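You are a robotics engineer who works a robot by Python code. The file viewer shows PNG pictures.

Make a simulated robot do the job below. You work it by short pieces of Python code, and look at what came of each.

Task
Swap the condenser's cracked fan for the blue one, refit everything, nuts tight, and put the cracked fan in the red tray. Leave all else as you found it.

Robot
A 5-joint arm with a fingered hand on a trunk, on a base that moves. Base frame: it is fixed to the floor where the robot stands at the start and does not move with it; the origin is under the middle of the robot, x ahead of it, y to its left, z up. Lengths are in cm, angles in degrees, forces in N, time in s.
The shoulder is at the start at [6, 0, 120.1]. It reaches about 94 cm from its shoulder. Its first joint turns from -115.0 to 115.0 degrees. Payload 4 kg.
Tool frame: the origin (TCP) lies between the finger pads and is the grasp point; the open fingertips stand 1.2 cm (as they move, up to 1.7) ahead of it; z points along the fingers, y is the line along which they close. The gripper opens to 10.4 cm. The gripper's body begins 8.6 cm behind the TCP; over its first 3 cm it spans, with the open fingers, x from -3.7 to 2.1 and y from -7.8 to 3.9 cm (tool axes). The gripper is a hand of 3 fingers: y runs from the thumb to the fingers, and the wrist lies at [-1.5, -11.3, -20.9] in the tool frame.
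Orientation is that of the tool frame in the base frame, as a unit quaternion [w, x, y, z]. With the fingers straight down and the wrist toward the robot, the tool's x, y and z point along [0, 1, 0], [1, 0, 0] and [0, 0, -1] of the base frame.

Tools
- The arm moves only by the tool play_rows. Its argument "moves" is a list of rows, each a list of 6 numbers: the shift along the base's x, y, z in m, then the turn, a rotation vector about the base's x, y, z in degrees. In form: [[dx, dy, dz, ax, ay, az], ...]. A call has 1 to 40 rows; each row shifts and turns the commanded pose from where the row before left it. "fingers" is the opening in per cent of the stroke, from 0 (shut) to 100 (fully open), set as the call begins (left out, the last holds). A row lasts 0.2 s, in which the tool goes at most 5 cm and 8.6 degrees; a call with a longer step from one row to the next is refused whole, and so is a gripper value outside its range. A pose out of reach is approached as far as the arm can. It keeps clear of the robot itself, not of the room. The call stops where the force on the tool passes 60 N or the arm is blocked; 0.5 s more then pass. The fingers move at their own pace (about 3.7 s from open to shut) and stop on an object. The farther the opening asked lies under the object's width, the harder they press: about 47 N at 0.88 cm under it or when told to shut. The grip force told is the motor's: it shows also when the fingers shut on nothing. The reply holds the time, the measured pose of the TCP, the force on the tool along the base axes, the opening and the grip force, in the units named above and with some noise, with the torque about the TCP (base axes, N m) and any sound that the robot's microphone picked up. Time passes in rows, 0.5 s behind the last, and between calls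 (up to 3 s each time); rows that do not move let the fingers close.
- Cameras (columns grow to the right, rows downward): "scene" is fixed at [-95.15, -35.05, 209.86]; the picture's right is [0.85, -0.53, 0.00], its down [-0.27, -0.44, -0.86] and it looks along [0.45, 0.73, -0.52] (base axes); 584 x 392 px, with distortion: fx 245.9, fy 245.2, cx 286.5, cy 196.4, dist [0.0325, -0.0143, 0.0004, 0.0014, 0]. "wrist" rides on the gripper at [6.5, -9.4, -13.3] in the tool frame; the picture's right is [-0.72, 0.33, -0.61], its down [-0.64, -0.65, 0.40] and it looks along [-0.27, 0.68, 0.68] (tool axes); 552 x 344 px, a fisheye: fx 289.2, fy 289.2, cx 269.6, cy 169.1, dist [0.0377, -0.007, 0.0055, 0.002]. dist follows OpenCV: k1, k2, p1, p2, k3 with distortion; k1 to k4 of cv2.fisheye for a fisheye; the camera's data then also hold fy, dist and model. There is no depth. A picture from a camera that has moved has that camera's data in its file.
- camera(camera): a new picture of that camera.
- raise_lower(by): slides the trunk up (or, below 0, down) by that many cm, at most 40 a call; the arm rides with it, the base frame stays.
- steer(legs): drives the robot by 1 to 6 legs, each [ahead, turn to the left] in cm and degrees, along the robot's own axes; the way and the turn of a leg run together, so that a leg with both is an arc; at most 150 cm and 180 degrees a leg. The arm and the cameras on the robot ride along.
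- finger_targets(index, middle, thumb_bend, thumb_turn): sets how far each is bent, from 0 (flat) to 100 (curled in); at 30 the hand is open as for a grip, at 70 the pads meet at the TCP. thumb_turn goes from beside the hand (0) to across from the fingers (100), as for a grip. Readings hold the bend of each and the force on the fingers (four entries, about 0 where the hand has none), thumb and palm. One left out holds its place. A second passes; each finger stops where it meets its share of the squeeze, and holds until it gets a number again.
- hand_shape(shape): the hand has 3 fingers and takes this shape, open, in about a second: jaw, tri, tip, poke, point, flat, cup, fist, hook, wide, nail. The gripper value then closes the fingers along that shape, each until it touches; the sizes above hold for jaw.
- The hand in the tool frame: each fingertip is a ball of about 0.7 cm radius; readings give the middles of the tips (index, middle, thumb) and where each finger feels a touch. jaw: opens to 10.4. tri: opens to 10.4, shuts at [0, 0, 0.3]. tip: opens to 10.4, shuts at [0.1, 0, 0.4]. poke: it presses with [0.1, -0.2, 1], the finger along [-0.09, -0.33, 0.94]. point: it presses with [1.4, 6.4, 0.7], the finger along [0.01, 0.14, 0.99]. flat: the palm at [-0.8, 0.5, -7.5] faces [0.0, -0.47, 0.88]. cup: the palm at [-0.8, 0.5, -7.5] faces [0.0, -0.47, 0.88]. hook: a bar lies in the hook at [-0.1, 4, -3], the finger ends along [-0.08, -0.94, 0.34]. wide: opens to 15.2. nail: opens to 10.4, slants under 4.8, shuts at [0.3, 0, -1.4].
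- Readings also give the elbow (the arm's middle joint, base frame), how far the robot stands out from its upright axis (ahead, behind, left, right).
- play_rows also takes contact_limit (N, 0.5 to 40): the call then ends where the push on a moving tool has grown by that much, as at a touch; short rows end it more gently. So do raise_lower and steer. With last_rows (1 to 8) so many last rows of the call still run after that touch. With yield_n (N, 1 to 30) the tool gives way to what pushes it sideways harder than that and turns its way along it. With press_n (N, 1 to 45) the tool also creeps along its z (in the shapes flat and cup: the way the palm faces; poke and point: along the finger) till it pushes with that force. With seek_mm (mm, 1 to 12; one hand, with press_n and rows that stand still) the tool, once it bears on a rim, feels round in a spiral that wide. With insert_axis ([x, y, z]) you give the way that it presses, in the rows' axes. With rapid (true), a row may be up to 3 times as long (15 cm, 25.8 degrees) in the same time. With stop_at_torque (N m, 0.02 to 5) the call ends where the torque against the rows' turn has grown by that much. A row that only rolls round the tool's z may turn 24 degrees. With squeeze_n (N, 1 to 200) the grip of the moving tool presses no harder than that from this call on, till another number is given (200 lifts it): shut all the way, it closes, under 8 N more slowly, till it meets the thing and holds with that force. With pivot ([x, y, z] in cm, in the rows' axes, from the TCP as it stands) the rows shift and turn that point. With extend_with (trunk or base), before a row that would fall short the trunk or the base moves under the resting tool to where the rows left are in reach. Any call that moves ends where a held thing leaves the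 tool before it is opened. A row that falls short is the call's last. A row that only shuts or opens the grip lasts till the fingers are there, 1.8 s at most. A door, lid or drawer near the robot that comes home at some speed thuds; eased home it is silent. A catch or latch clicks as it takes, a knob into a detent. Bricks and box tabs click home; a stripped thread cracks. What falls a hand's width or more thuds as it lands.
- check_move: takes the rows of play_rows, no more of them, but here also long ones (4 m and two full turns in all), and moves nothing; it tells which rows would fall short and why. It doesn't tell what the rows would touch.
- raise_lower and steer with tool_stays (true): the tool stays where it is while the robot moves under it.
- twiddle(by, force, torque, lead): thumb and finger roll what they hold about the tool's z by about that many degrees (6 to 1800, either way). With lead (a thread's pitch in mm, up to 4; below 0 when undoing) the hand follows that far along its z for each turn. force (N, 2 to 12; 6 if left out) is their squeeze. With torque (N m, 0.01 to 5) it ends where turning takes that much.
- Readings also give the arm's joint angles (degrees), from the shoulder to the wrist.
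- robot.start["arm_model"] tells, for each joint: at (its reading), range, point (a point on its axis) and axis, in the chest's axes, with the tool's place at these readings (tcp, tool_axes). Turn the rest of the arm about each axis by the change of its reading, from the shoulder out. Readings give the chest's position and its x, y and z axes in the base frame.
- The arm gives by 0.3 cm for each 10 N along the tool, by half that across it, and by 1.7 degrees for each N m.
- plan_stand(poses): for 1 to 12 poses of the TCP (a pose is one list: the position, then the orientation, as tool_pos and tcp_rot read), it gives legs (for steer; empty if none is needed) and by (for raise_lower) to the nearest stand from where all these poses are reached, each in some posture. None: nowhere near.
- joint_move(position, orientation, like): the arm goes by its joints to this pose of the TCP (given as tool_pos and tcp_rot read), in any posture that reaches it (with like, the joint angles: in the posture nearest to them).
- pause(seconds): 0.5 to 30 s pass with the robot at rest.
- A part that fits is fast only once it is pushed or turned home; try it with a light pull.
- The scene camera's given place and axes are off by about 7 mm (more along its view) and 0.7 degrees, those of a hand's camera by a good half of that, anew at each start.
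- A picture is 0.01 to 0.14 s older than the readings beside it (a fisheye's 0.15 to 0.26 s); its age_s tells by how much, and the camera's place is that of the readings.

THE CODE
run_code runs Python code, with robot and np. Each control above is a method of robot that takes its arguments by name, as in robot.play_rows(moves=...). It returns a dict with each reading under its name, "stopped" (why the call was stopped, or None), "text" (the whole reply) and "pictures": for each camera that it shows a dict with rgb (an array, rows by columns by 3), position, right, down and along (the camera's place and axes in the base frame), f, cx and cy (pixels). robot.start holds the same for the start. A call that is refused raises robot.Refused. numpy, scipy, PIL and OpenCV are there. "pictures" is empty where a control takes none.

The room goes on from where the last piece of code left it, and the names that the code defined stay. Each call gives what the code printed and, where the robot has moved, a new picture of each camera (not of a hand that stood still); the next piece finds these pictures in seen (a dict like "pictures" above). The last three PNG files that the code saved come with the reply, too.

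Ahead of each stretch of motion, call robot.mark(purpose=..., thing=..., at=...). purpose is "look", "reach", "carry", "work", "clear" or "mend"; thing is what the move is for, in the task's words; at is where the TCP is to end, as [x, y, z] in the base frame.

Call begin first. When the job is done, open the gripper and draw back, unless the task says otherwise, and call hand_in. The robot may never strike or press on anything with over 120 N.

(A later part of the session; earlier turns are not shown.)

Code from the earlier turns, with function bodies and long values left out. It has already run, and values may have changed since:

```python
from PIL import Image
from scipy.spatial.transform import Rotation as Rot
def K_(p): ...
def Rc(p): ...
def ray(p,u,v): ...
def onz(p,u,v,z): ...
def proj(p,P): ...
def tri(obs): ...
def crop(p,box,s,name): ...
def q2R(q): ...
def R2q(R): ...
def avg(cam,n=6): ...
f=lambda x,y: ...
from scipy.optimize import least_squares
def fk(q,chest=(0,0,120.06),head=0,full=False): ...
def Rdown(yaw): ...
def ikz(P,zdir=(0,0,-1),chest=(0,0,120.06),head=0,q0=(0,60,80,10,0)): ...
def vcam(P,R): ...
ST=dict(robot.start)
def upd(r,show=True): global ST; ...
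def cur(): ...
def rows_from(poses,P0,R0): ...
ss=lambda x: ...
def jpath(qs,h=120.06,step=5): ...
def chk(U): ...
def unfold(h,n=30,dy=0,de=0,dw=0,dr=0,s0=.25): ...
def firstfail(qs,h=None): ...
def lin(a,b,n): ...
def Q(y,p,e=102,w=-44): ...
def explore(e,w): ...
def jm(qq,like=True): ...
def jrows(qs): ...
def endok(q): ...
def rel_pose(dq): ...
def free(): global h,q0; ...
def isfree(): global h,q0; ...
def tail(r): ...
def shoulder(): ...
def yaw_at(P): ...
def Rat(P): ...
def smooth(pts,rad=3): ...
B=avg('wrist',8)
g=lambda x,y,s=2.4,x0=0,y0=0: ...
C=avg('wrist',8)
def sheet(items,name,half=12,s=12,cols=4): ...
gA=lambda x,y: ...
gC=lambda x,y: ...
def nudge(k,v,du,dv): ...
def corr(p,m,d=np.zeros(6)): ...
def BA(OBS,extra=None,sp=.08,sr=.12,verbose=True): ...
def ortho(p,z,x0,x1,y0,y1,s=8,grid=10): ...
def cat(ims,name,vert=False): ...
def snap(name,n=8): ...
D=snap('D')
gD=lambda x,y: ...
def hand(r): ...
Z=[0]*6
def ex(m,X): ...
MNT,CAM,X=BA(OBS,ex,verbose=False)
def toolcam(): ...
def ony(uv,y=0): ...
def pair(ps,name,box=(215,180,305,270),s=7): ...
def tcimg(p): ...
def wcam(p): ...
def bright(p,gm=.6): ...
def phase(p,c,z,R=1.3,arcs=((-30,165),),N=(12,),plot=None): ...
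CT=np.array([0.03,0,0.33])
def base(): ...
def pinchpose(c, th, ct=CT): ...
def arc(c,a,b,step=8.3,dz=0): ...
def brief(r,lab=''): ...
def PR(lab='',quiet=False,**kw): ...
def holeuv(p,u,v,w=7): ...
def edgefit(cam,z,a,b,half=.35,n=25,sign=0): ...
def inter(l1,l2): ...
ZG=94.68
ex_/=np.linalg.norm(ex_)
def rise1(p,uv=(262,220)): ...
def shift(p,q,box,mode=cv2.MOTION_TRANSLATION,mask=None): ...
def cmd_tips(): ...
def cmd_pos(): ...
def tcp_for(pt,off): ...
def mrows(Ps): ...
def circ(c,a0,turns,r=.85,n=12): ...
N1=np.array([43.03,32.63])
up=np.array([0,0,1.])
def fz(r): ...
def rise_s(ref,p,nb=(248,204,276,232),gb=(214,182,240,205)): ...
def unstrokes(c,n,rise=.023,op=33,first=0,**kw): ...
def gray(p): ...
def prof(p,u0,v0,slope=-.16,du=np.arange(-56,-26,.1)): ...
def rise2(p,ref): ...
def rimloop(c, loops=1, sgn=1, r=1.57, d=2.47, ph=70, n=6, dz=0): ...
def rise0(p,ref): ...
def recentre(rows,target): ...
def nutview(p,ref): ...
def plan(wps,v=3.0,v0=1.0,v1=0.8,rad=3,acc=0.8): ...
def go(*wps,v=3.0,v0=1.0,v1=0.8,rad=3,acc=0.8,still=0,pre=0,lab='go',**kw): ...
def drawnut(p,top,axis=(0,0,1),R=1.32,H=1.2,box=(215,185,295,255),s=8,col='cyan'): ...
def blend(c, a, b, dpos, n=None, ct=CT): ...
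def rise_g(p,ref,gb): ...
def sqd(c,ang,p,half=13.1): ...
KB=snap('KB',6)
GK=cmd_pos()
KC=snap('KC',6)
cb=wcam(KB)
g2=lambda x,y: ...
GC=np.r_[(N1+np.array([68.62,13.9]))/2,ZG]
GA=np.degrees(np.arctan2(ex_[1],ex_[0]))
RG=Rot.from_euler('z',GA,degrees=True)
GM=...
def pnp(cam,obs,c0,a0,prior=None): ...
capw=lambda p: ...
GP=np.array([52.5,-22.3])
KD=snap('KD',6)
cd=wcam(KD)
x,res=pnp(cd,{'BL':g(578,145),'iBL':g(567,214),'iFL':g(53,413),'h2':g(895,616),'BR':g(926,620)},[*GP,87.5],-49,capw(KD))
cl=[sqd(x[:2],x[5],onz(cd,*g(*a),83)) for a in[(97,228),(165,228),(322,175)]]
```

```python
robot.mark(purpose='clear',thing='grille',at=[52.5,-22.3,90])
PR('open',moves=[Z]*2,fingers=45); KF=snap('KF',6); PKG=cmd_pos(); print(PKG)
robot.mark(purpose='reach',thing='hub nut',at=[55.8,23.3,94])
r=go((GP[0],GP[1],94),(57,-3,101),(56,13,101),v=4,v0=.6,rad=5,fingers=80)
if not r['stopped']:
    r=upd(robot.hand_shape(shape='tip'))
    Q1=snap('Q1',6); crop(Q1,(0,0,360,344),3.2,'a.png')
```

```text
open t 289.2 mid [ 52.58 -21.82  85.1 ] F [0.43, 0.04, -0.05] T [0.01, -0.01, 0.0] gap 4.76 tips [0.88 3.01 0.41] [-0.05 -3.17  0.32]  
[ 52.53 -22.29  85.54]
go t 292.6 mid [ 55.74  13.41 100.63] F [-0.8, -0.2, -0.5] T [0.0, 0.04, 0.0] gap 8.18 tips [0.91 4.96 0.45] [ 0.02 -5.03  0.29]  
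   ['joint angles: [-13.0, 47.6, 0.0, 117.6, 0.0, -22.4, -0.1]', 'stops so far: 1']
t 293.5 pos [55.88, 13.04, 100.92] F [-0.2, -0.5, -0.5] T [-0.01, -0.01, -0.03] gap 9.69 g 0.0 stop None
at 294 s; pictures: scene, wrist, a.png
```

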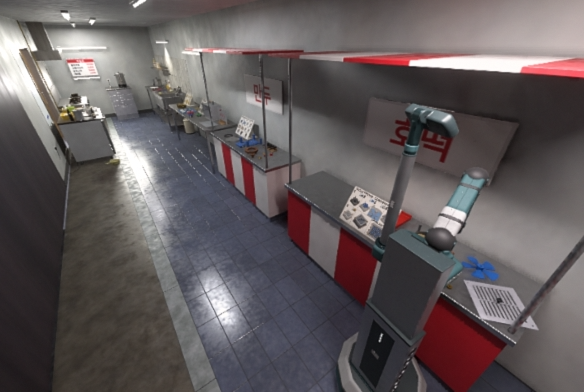

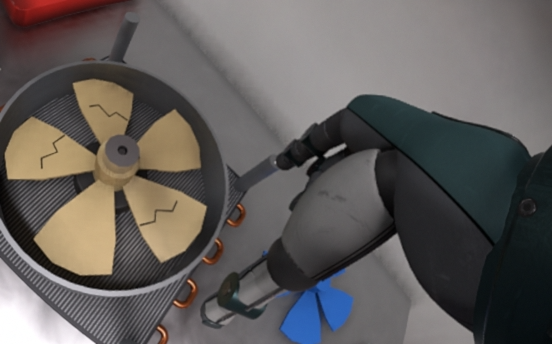

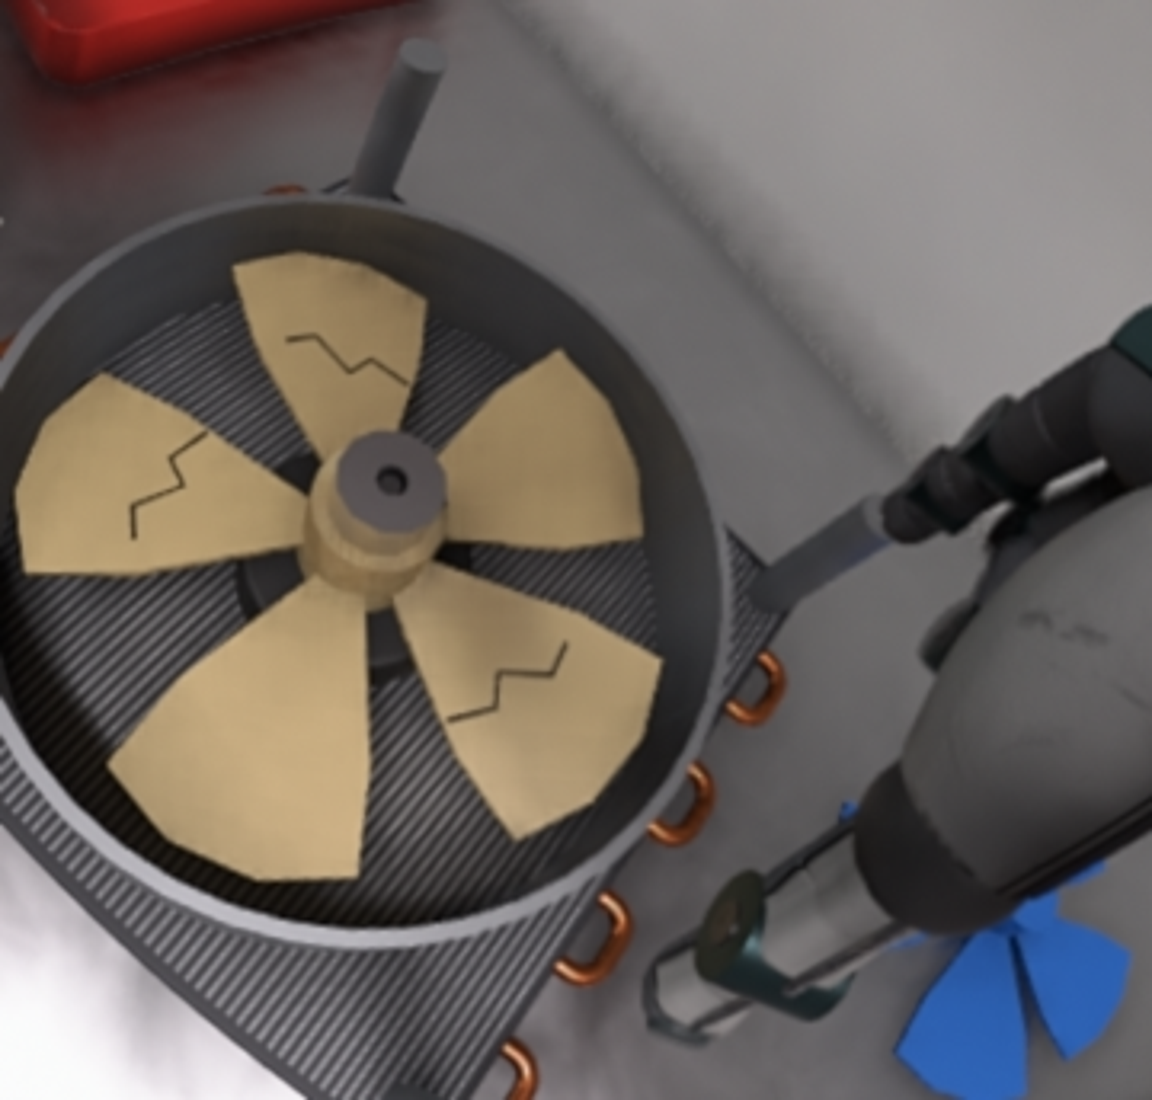

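```python
cq=wcam(Q1); uq=g(392,481,3.2)
for z in (92.5,93,93.5): print(onz(cq,*uq,z))
o,d=ray(cq,*uq); t=(GC[:2]-o[:2])@d[:2]/(d[:2]@d[:2]); hn=o+t*d; print(hn)
r=go((55.85,23.27,99.5),(55.85,23.27,hn[2]+3),v=2.5,v1=.5,rad=3,fingers=36,still=2)
Q2=snap('Q2',6); crop(Q2,(150,160,320,310),6,'a.png')
```

```text
[56.03 23.11 92.5 ]
[55.78 22.96 93.  ]
[55.53 22.82 93.5 ]
[55.94 23.06 92.67]
go t 297.5 mid [55.91 23.29 95.44] F [-0.07, 0.11, 0.18] T [0.02, 0.01, -0.05] gap 3.67 tips [-0.02  2.58  0.36] [-0.07 -2.58  0.21]  
   ['mean force: [-0.07, 0.11, 0.18]', 'joint angles: [-23.5, 58.2, 0.0, 106.8, 0.0, -22.1, 0.1]', 'stops so far: 1']
at 298 s; pictures: scene, wrist, a.png
```

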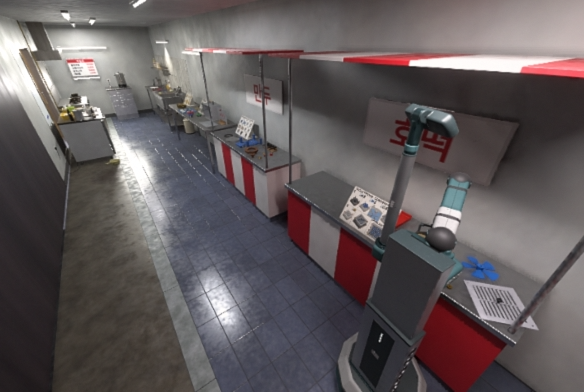

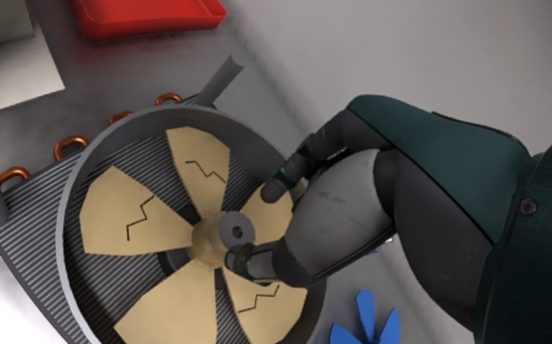

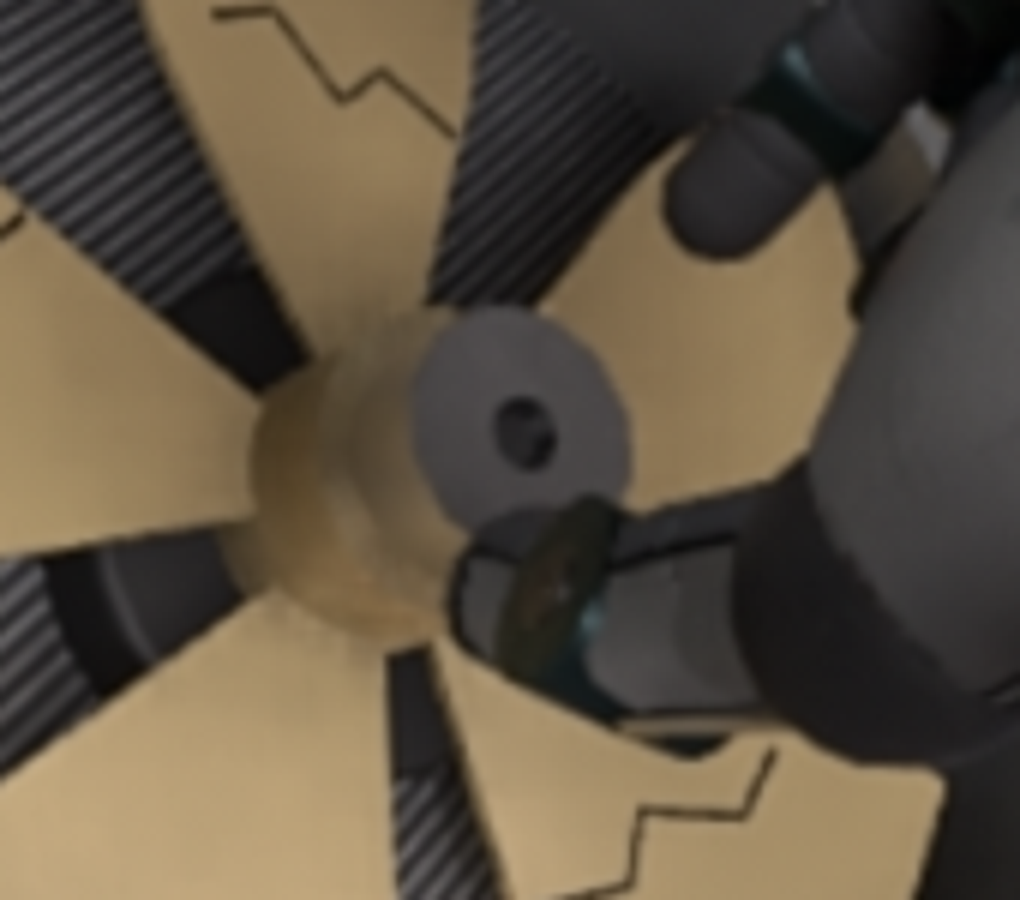

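```python
u2=g(525,433,6,150,160); c2q=wcam(Q2)
hn,res=tri([(cq,*uq),(c2q,*u2)]); print(hn,res)
print('crack',tri([(cq,*g(352,372,3.2)),(c2q,*g(345,100,6,150,160))]),tri([(cq,*g(497,707,3.2)),(c2q,*g(632,885,6,150,160))]))
print('post BL',tri([(cq,*g(424,55,3.2)),(c2q,238.5,60)]),GC+RG.apply([11.2,11.2,0]))
t2=onz(c2q,*u2,hn[2]); print(t2)
cat([drawnut(Q2,t2,R=1.25,H=1.2,box=(185,195,265,275)),drawnut(Q1,onz(cq,*uq,hn[2])-[0,0,1.5],R=1.6,H=1.5,box=(80,120,160,200))],'a.png')
crop(C,(215,70,310,150),10,'b.png')
```

```text
[56.14 23.16 92.56] [array([ 0.8, -1.5]), array([-1.1,  1.6])]
crack (array([59.  , 27.93, 89.  ]), [array([ 0.7, -1.4]), array([-1. ,  1.5])]) (array([56.04, 17.  , 89.16]), [array([ 0.6, -0.9]), array([-0.7,  1. ])])
post BL (array([65.28, 35.82, 93.57]), [array([ 0.3, -1.1]), array([-0.5,  1.3])]) [65.18 36.04 94.68]
[56.29 23.21 92.56]
at 298 s; pictures: a.png, b.png
```

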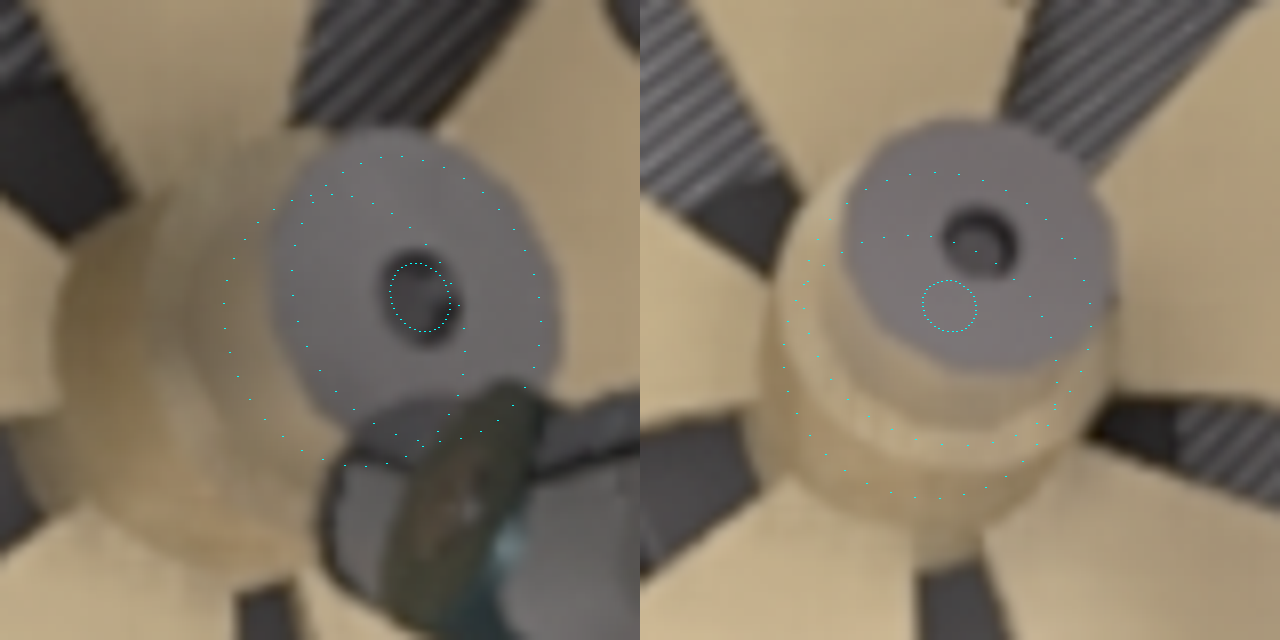

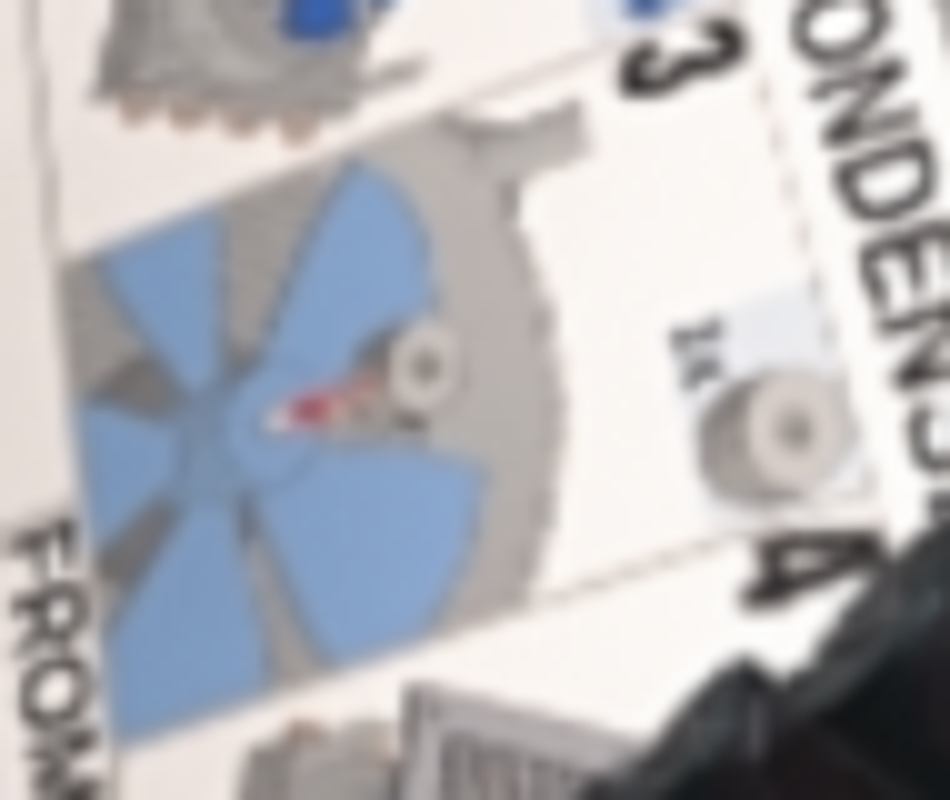

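```python
c3=np.array([55.9,23.22,92.35])
P0=cmd_pos(); m0=P0+Rat(P0).apply(CT)
PR('down',moves=blend(c3,0,-30,c3-m0),fingers=41)
robot.mark(purpose='work',thing='hub nut',at=[55.9,23.2,93])
r=PR('pinch',moves=[Z]*3,fingers=0,squeeze_n=16); hand(r)
Q3=snap('s',3)
r=PR('turn',moves=arc(c3,-30,-22,3))
if abs(r['wrist_torque'][2])<.2: r=PR('turn',moves=arc(c3,-22,0,6)+[Z]*2)
hand(r); Q4=snap('Q4',3); pair([Q3,Q4],'a.png',(170,150,310,290),4)
print(onz(wcam(Q4),*holeuv(Q4,262,220,8),92.95),cmd_pos())
```

```text
down t 299.2 mid [55.79 23.11 92.41] F [-0.1, -0.5, 0.1] T [0.0, 0.01, -0.01] gap 4.17 tips [-0.06  2.8   0.34] [-0.04 -2.9   0.28]  
pinch t 301.3 mid [55.75 23.25 92.4 ] F [-0.52, -0.02, 0.05] T [-0.03, 0.06, -0.03] gap 2.38 tips [0.1  1.76 0.37] [ 0.04 -1.93  0.32]  
   tips [0.1, 1.76, 0.37] [0.04, -1.93, 0.32] ff [14.4, 0.0, 0.0, 0.0, 15.6, 0.0] Ftool [-0.05 -0.51 -0.08]
turn t 302.4 mid [55.75 23.24 92.4 ] F [-1.5, -0.5, -1.8] T [0.01, 0.05, -0.03] gap 2.37 tips [0.1  1.76 0.37] [ 0.04 -1.93  0.32]  
turn t 304.0 mid [55.88 23.22 92.41] F [-1.08, -1.09, 0.46] T [0.02, 0.0, -0.01] gap 2.27 tips [0.06 1.8  0.37] [ 0.11 -1.89  0.31]  
   tips [0.06, 1.8, 0.37] [0.11, -1.89, 0.31] ff [14.4, 0.1, 0.0, 0.0, 15.1, 0.0] Ftool [-0.57 -1.42 -0.47]
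[55.84 23.31 92.95] [55.99 23.15 92.71]
at 304 s; pictures: scene, wrist, a.png
```

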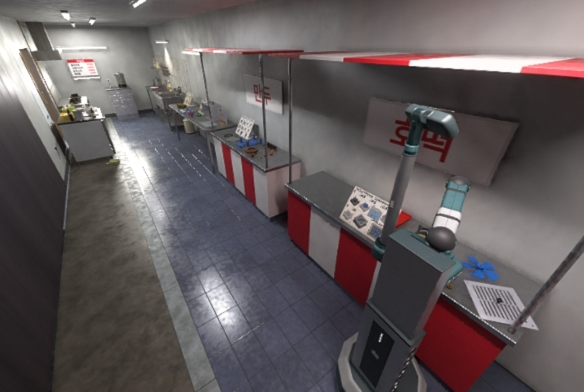

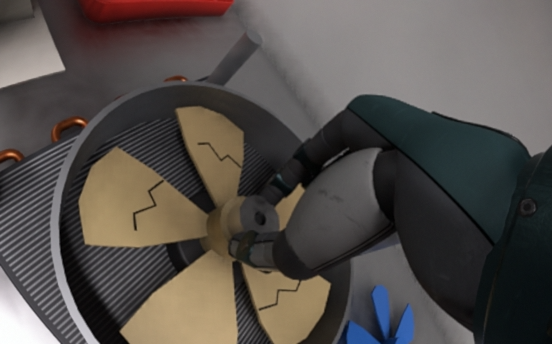

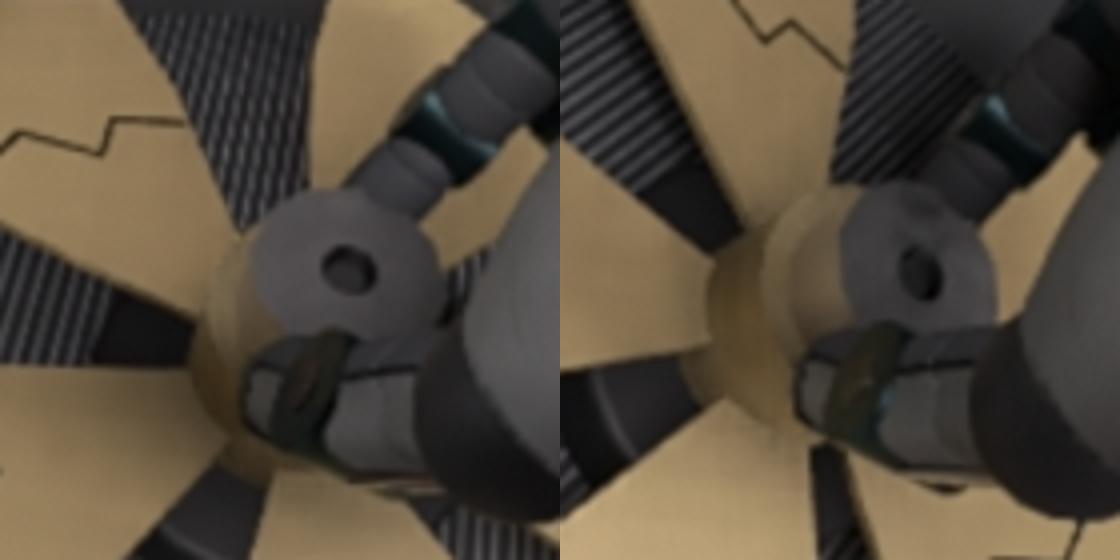

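```python
c3=np.array([55.88,23.18,92.42])
PR('open',moves=recentre([Z]*2,tcp_for(c3,CT)),fingers=36)
QS=[snap('s',3)]
def rise_h(p,ref,gb=(170,205,215,265)):
    a=np.array(holeuv(p,260,218,9))-holeuv(ref,260,218,9); b=shift(ref,p,gb); d=a-b[1]*1.15
    return b[0],a,round(float(d@[10.4,-4.7]/130.3),3)
for k in range(3):
    PR('roll',moves=recentre(rimloop(c3,2,r=1.63,d=2.6),tcp_for(c3+up*(.1*k+.05),CT)),fingers=36); QS.append(snap('s',2)); m=rise_h(QS[-1],QS[0]); print('   ',m)
    if m[0]<.88 or np.abs(m[1]).max()>6 or ST['stopped']: break
pair([QS[0],QS[-1]],'a.png',(185,175,295,270),6)
```

```text
open t 304.9 mid [55.87 23.24 92.42] F [0.0, 0.1, 0.0] T [0.02, -0.01, -0.02] gap 3.63 tips [0.02 2.6  0.36] [ 0.12 -2.72  0.26]  
roll t 313.2 mid [55.79 23.02 92.51] F [-0.6, 0.4, 0.2] T [0.0, -0.01, 0.0] gap 3.59 tips [0.02 2.6  0.36] [-0.05 -2.65  0.33]  
    (0.996, array([ 0.26, -1.68]), 0.097)
roll t 321.5 mid [55.93 23.08 92.68] F [0.5, -0.1, -0.3] T [0.03, 0.02, 0.01] gap 3.41 tips [0.02 2.6  0.36] [-0.12 -2.6   0.26]  
    (0.996, array([-1.76, -2.75]), 0.222)
roll t 329.7 mid [55.92 23.14 92.8 ] F [0.5, 0.1, 0.5] T [0.0, 0.01, -0.04] gap 3.6 tips [0.02 2.6  0.36] [-0.01 -2.71  0.25]  
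    (0.996, array([-3.15, -2.81]), 0.286)
at 330 s; pictures: scene, wrist, a.png
```

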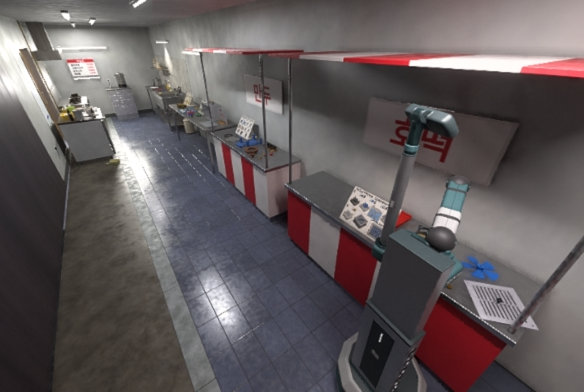

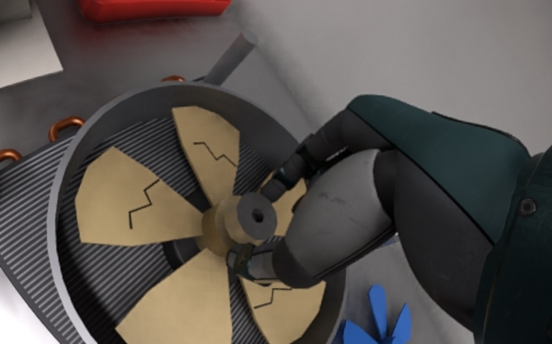

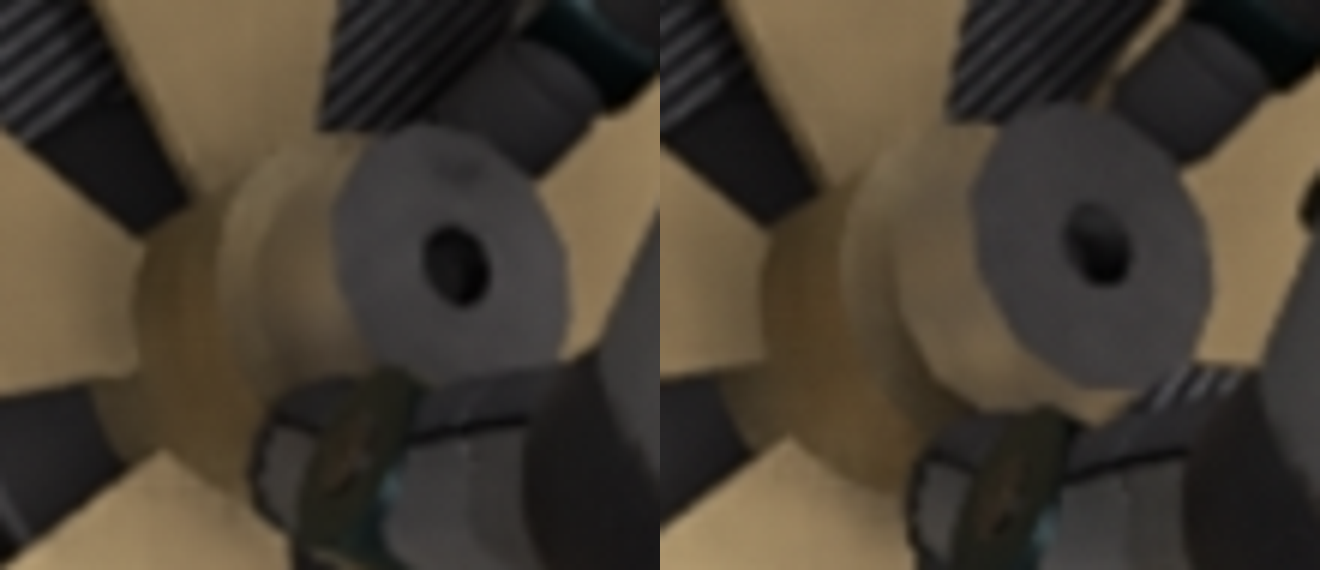

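```python
PR('roll',moves=recentre(rimloop(c3,2,r=1.63,d=2.6),tcp_for(c3+up*.28,CT)),fingers=36); QS.append(snap('s',2)); m=rise_h(QS[-1],QS[0]); print('   ',m)
if m[0]>.88 and np.abs(m[1]).max()<6:
    r=PR('pinch',moves=recentre([Z]*3,tcp_for(c3+[-.02,.08,.28],CT)),fingers=0,squeeze_n=10)
    r=PR('pull',moves=[[0,0,.003,0,0,0]]+[Z]*3)
    QS.append(snap('s',2)); print(rise_h(QS[-1],QS[0]))
pair(QS[-2:],'a.png',(185,175,295,270),6)
```

```text
roll t 337.9 mid [56.01 23.18 92.82] F [-0.4, -0.6, 0.8] T [0.0, 0.01, 0.01] gap 3.66 tips [0.02 2.6  0.36] [-0.02 -2.54  0.23]  
    (0.996, array([-2.08, -2.4 ]), 0.436)
pinch t 339.0 mid [55.87 23.24 92.7 ] F [-0.23, -0.02, 0.31] T [0.02, 0.01, 0.01] gap 2.45 tips [-0.02  1.84  0.37] [ 0.05 -2.01  0.29]  
pull t 340.0 mid [55.82 23.24 92.68] F [-0.03, 0.1, -4.75] T [0.01, -0.01, 0.01] gap 2.11 tips [0.05 1.84 0.38] [ 0.05 -2.01  0.29]  
(0.995, array([1.38, 0.51]), 0.371)
at 340 s; pictures: scene, wrist, a.png
```

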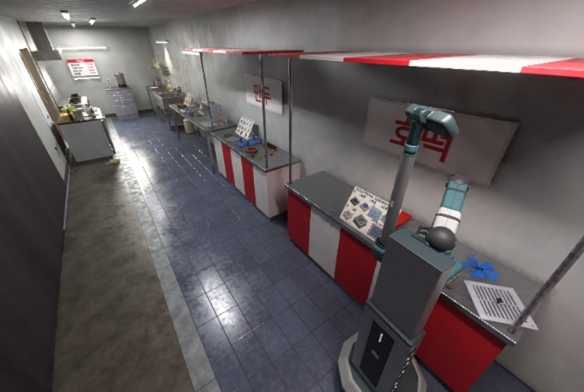

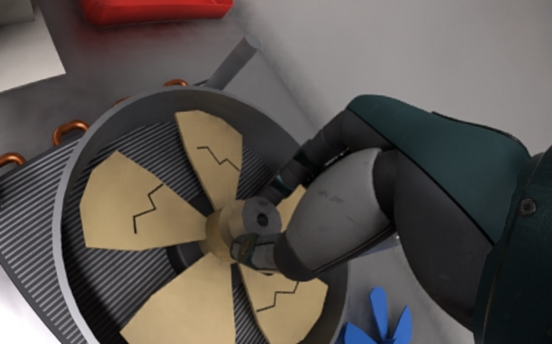

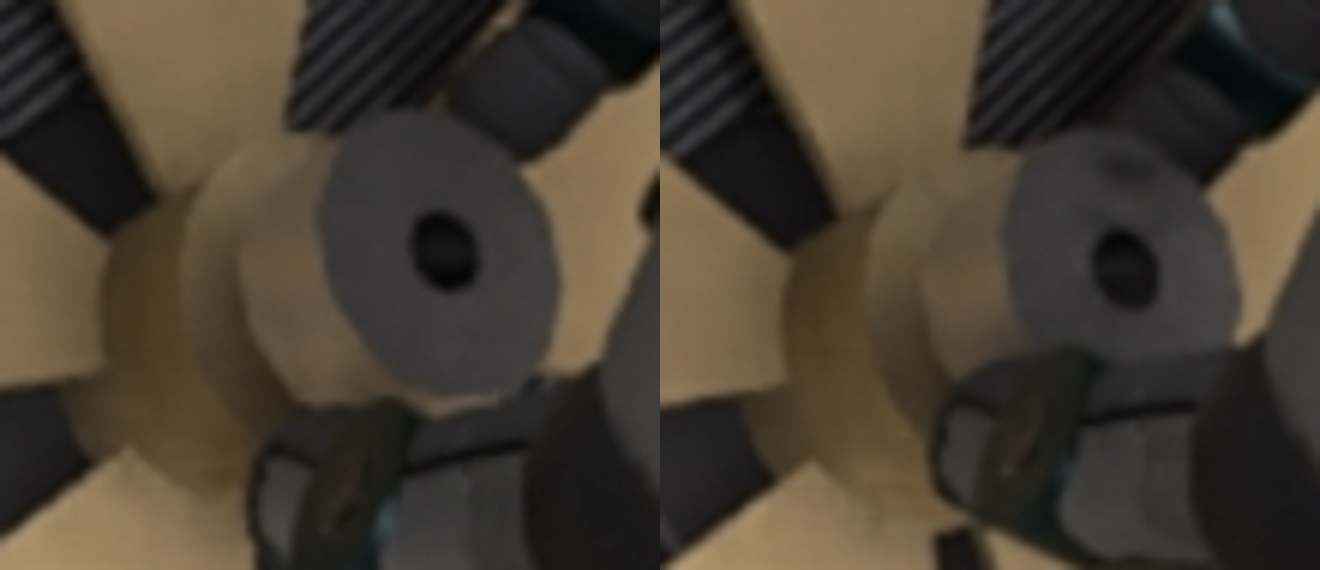

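```python
PR('roll',moves=[Z]+recentre(rimloop(c3,2,r=1.63,d=2.6),tcp_for(c3+up*.33,CT)),fingers=36); QS.append(snap('s',2)); m=rise_h(QS[-1],QS[0]); print('   ',m)
if m[0]>.88 and np.abs(m[1]).max()<6 and not ST['stopped']:
    r=PR('pinch',moves=recentre([Z]*3,tcp_for(c3+[-.02,.08,.33],CT)),fingers=0,squeeze_n=10)
    r=PR('pull',moves=[[0,0,.003,0,0,0]]+[Z]*3)
    QS.append(snap('s',2)); print(rise_h(QS[-1],QS[0]))
pair(QS[-2:],'a.png',(185,175,295,270),6)
```

```text
roll t 349.9 mid [55.78 23.1  92.75] F [-0.3, -0.5, 0.0] T [-0.02, -0.04, -0.01] gap 3.87 tips [-0.05  2.61  0.42] [-0.02 -2.65  0.29]  
    (0.995, array([ 0.35, -2.69]), 0.37)
pinch t 351.9 mid [55.73 23.4  92.59] F [1.82, 0.14, 0.24] T [0.02, -0.02, -0.02] gap 2.54 tips [0.03 1.8  0.43] [ 0.12 -2.06  0.34]  
pull t 352.9 mid [55.75 23.23 92.9 ] F [0.23, 0.09, 0.01] T [0.02, 0.02, 0.0] gap 2.47 tips [0.03 1.8  0.43] [ 0.12 -2.06  0.34]  
(0.992, array([2.63, 0.23]), 0.554)
at 353 s; pictures: scene, wrist, a.png
```

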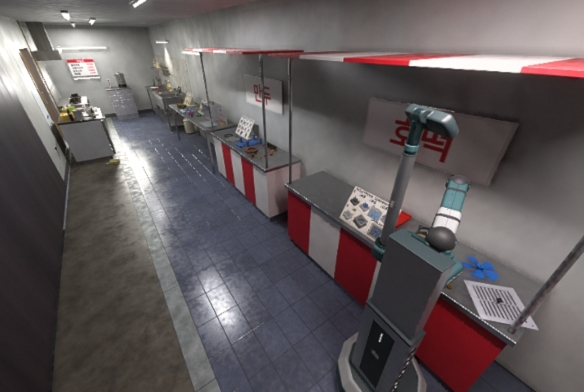

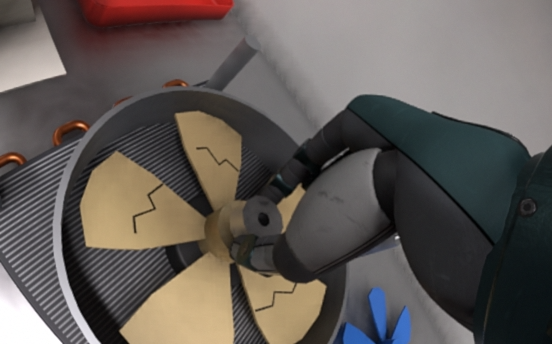

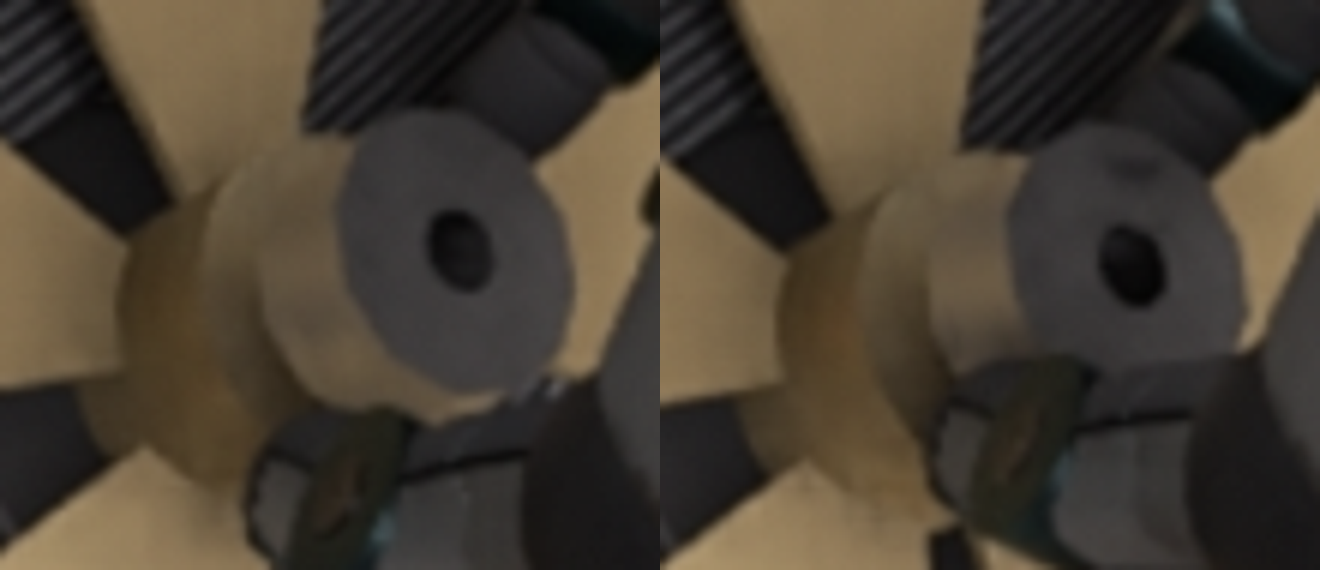

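```python
robot.mark(purpose='carry',thing='hub nut',at=[39.6,-8.4,83.4])
P0=cmd_pos(); print(P0); HUB_CMD=P0.copy()
r=go(P0+[0,0,3.2],v=.8,v0=.3,acc=.3,still=2)
L3=snap('L3',6)
if fz(r)>-2 and r['finger_gap']>1.8:
    go((55,22,99),(44,4,98.5),(39.6,-8.4,92),(39.6,-8.4,84.3),v=4,rad=5,v1=.5)
    r=go((39.6,-8.4,82.8),v=.2,v0=.2,v1=.2,contact_limit=2.5); hand(r)
    M4=snap('M4',3); pair([L3,M4],'a.png',(185,175,295,270),6)
```

```text
[55.87 23.2  93.39]
go t 354.3 mid [55.89 23.23 96.1 ] F [-0.11, 0.12, -0.29] T [-0.02, 0.0, 0.0] gap 2.26 tips [0.03 1.8  0.43] [ 0.01 -2.01  0.36]  
   ['mean force: [-0.11, 0.12, -0.29]', 'touch: [[0.0, 1.39, 0.4], -, [0.14, -1.54, 0.3]]', 'joint angles: [-23.4, 56.7, 0.0, 107.8, 0.0, -21.7, -0.1]', 'stops so far: 1']
go t 357.8 mid [39.48 -8.41 84.04] F [-0.4, -0.2, -0.6] T [-0.03, 0.03, 0.02] gap 2.25 tips [0.03 1.8  0.43] [ 0.01 -2.01  0.36]  
   ['touch: [[0.0, 1.45, 0.41], -, [0.05, -1.48, 0.24]]', 'joint angles: [16.4, 76.7, 0.0, 126.8, 0.0, -60.6, 0.0]', 'stops so far: 1']
go t 359.8 mid [39.53 -8.15 82.87] F [1.2, 0.8, 0.7] T [0.01, -0.06, -0.02] gap 2.27 tips [0.03 1.8  0.43] [ 0.01 -2.01  0.36] stopped in row 8: the force on the tool changed by as much as was asked; the commanded pose now lies on the row's line, as far along as the tool got 
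   ['touch: [[-0.07, 1.46, 0.42], -, [0.11, -1.49, 0.33]]', 'joint angles: [16.4, 78.6, 0.0, 125.1, 0.0, -60.8, 0.0]', 'stops so far: 1', "stopped in row 8: the force on the tool changed by as much as was asked; the commanded pose now lies on the row's line, as far along as the tool got"]
   tips [0.03, 1.8, 0.43] [0.01, -2.01, 0.36] ff [10.3, 0.0, 0.0, 0.0, 8.8, 0.1] Ftool [ 1.11  0.93 -0.7 ]
at 360 s; pictures: scene, wrist, a.png
```

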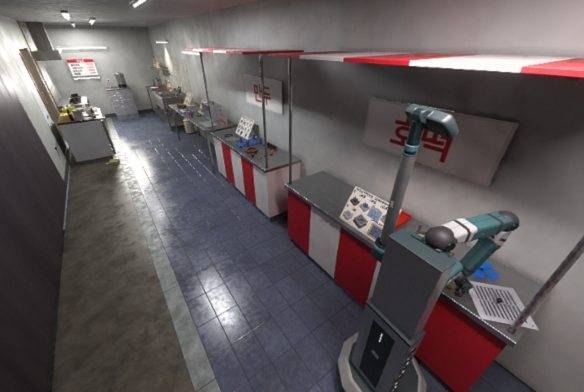

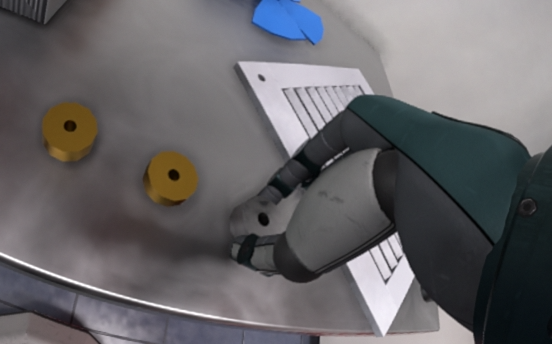

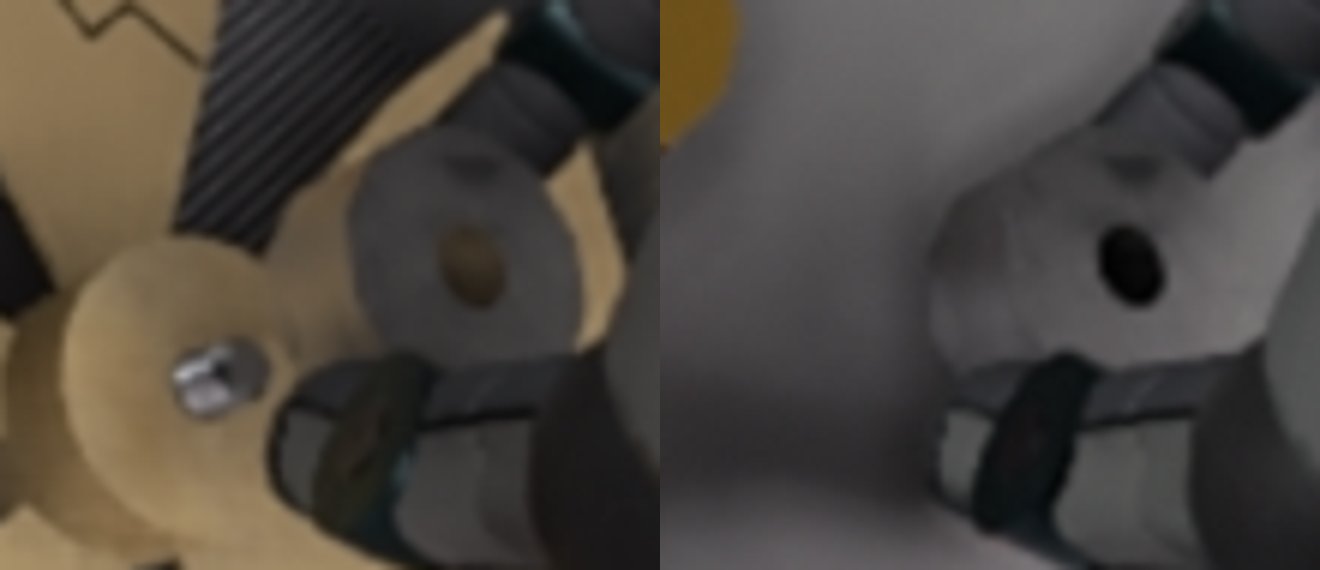

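```python
robot.mark(purpose='clear',thing='hub nut',at=[39.6,-8.4,87])
PR('open',moves=[Z]*2,fingers=46); M5=snap('M5',8); PK3=cmd_pos(); print(PK3)
cm=wcam(M5); SP3=onz(cm,*holeuv(M5,263,219,9),83.65)[:2]; print('SP3',SP3,'SP2',onz(cm,*holeuv(M5,173,174,8),83.5),'SP1',onz(cm,*holeuv(M5,70,125,8),83.5))
robot.mark(purpose='reach',thing='cracked fan',at=[55.87,23.2,91])
r=go((39.6,-8.4,97),(46,8,99),(55.87,23.2,98.5),(55.87,23.2,94.3),v=4,v0=.6,rad=5,fingers=47,still=2)
R1_=snap('R1',6)
cr=wcam(R1_)
cat([drawnut(R1_,[55.85,23.23,91.35],R=1.85,H=1.5,box=(185,190,275,280),s=7),Image.fromarray(bright(R1_,.8)['rgb']).crop((60,0,250,70)).resize((760,280),Image.BICUBIC)],'a.png')
crop(D,(200,40,330,135),8,'b.png'); crop(B,(130,0,250,110),8,'c.png')
```

```text
open t 361.3 mid [39.62 -8.22 82.96] F [-0.09, -0.09, 0.45] T [0.0, 0.02, 0.03] gap 4.92 tips [-0.01  3.22  0.38] [-0.04 -3.14  0.24]  
[39.57 -8.35 83.19]
SP3 [39.4  -7.96] SP2 [39.78 -2.41 83.5 ] SP1 [39.54  3.28 83.5 ]
go t 365.3 mid [55.64 23.27 93.97] F [0.27, 0.29, -0.63] T [0.01, 0.0, 0.0] gap 4.92 tips [0.02 3.09 0.34] [-0.04 -3.14  0.24]  
   ['mean force: [0.27, 0.29, -0.63]', 'joint angles: [-23.5, 60.3, 0.0, 105.7, 0.0, -23.2, 0.3]', 'stops so far: 1']
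at 365 s; pictures: scene, wrist, a.png, b.png, c.png
```

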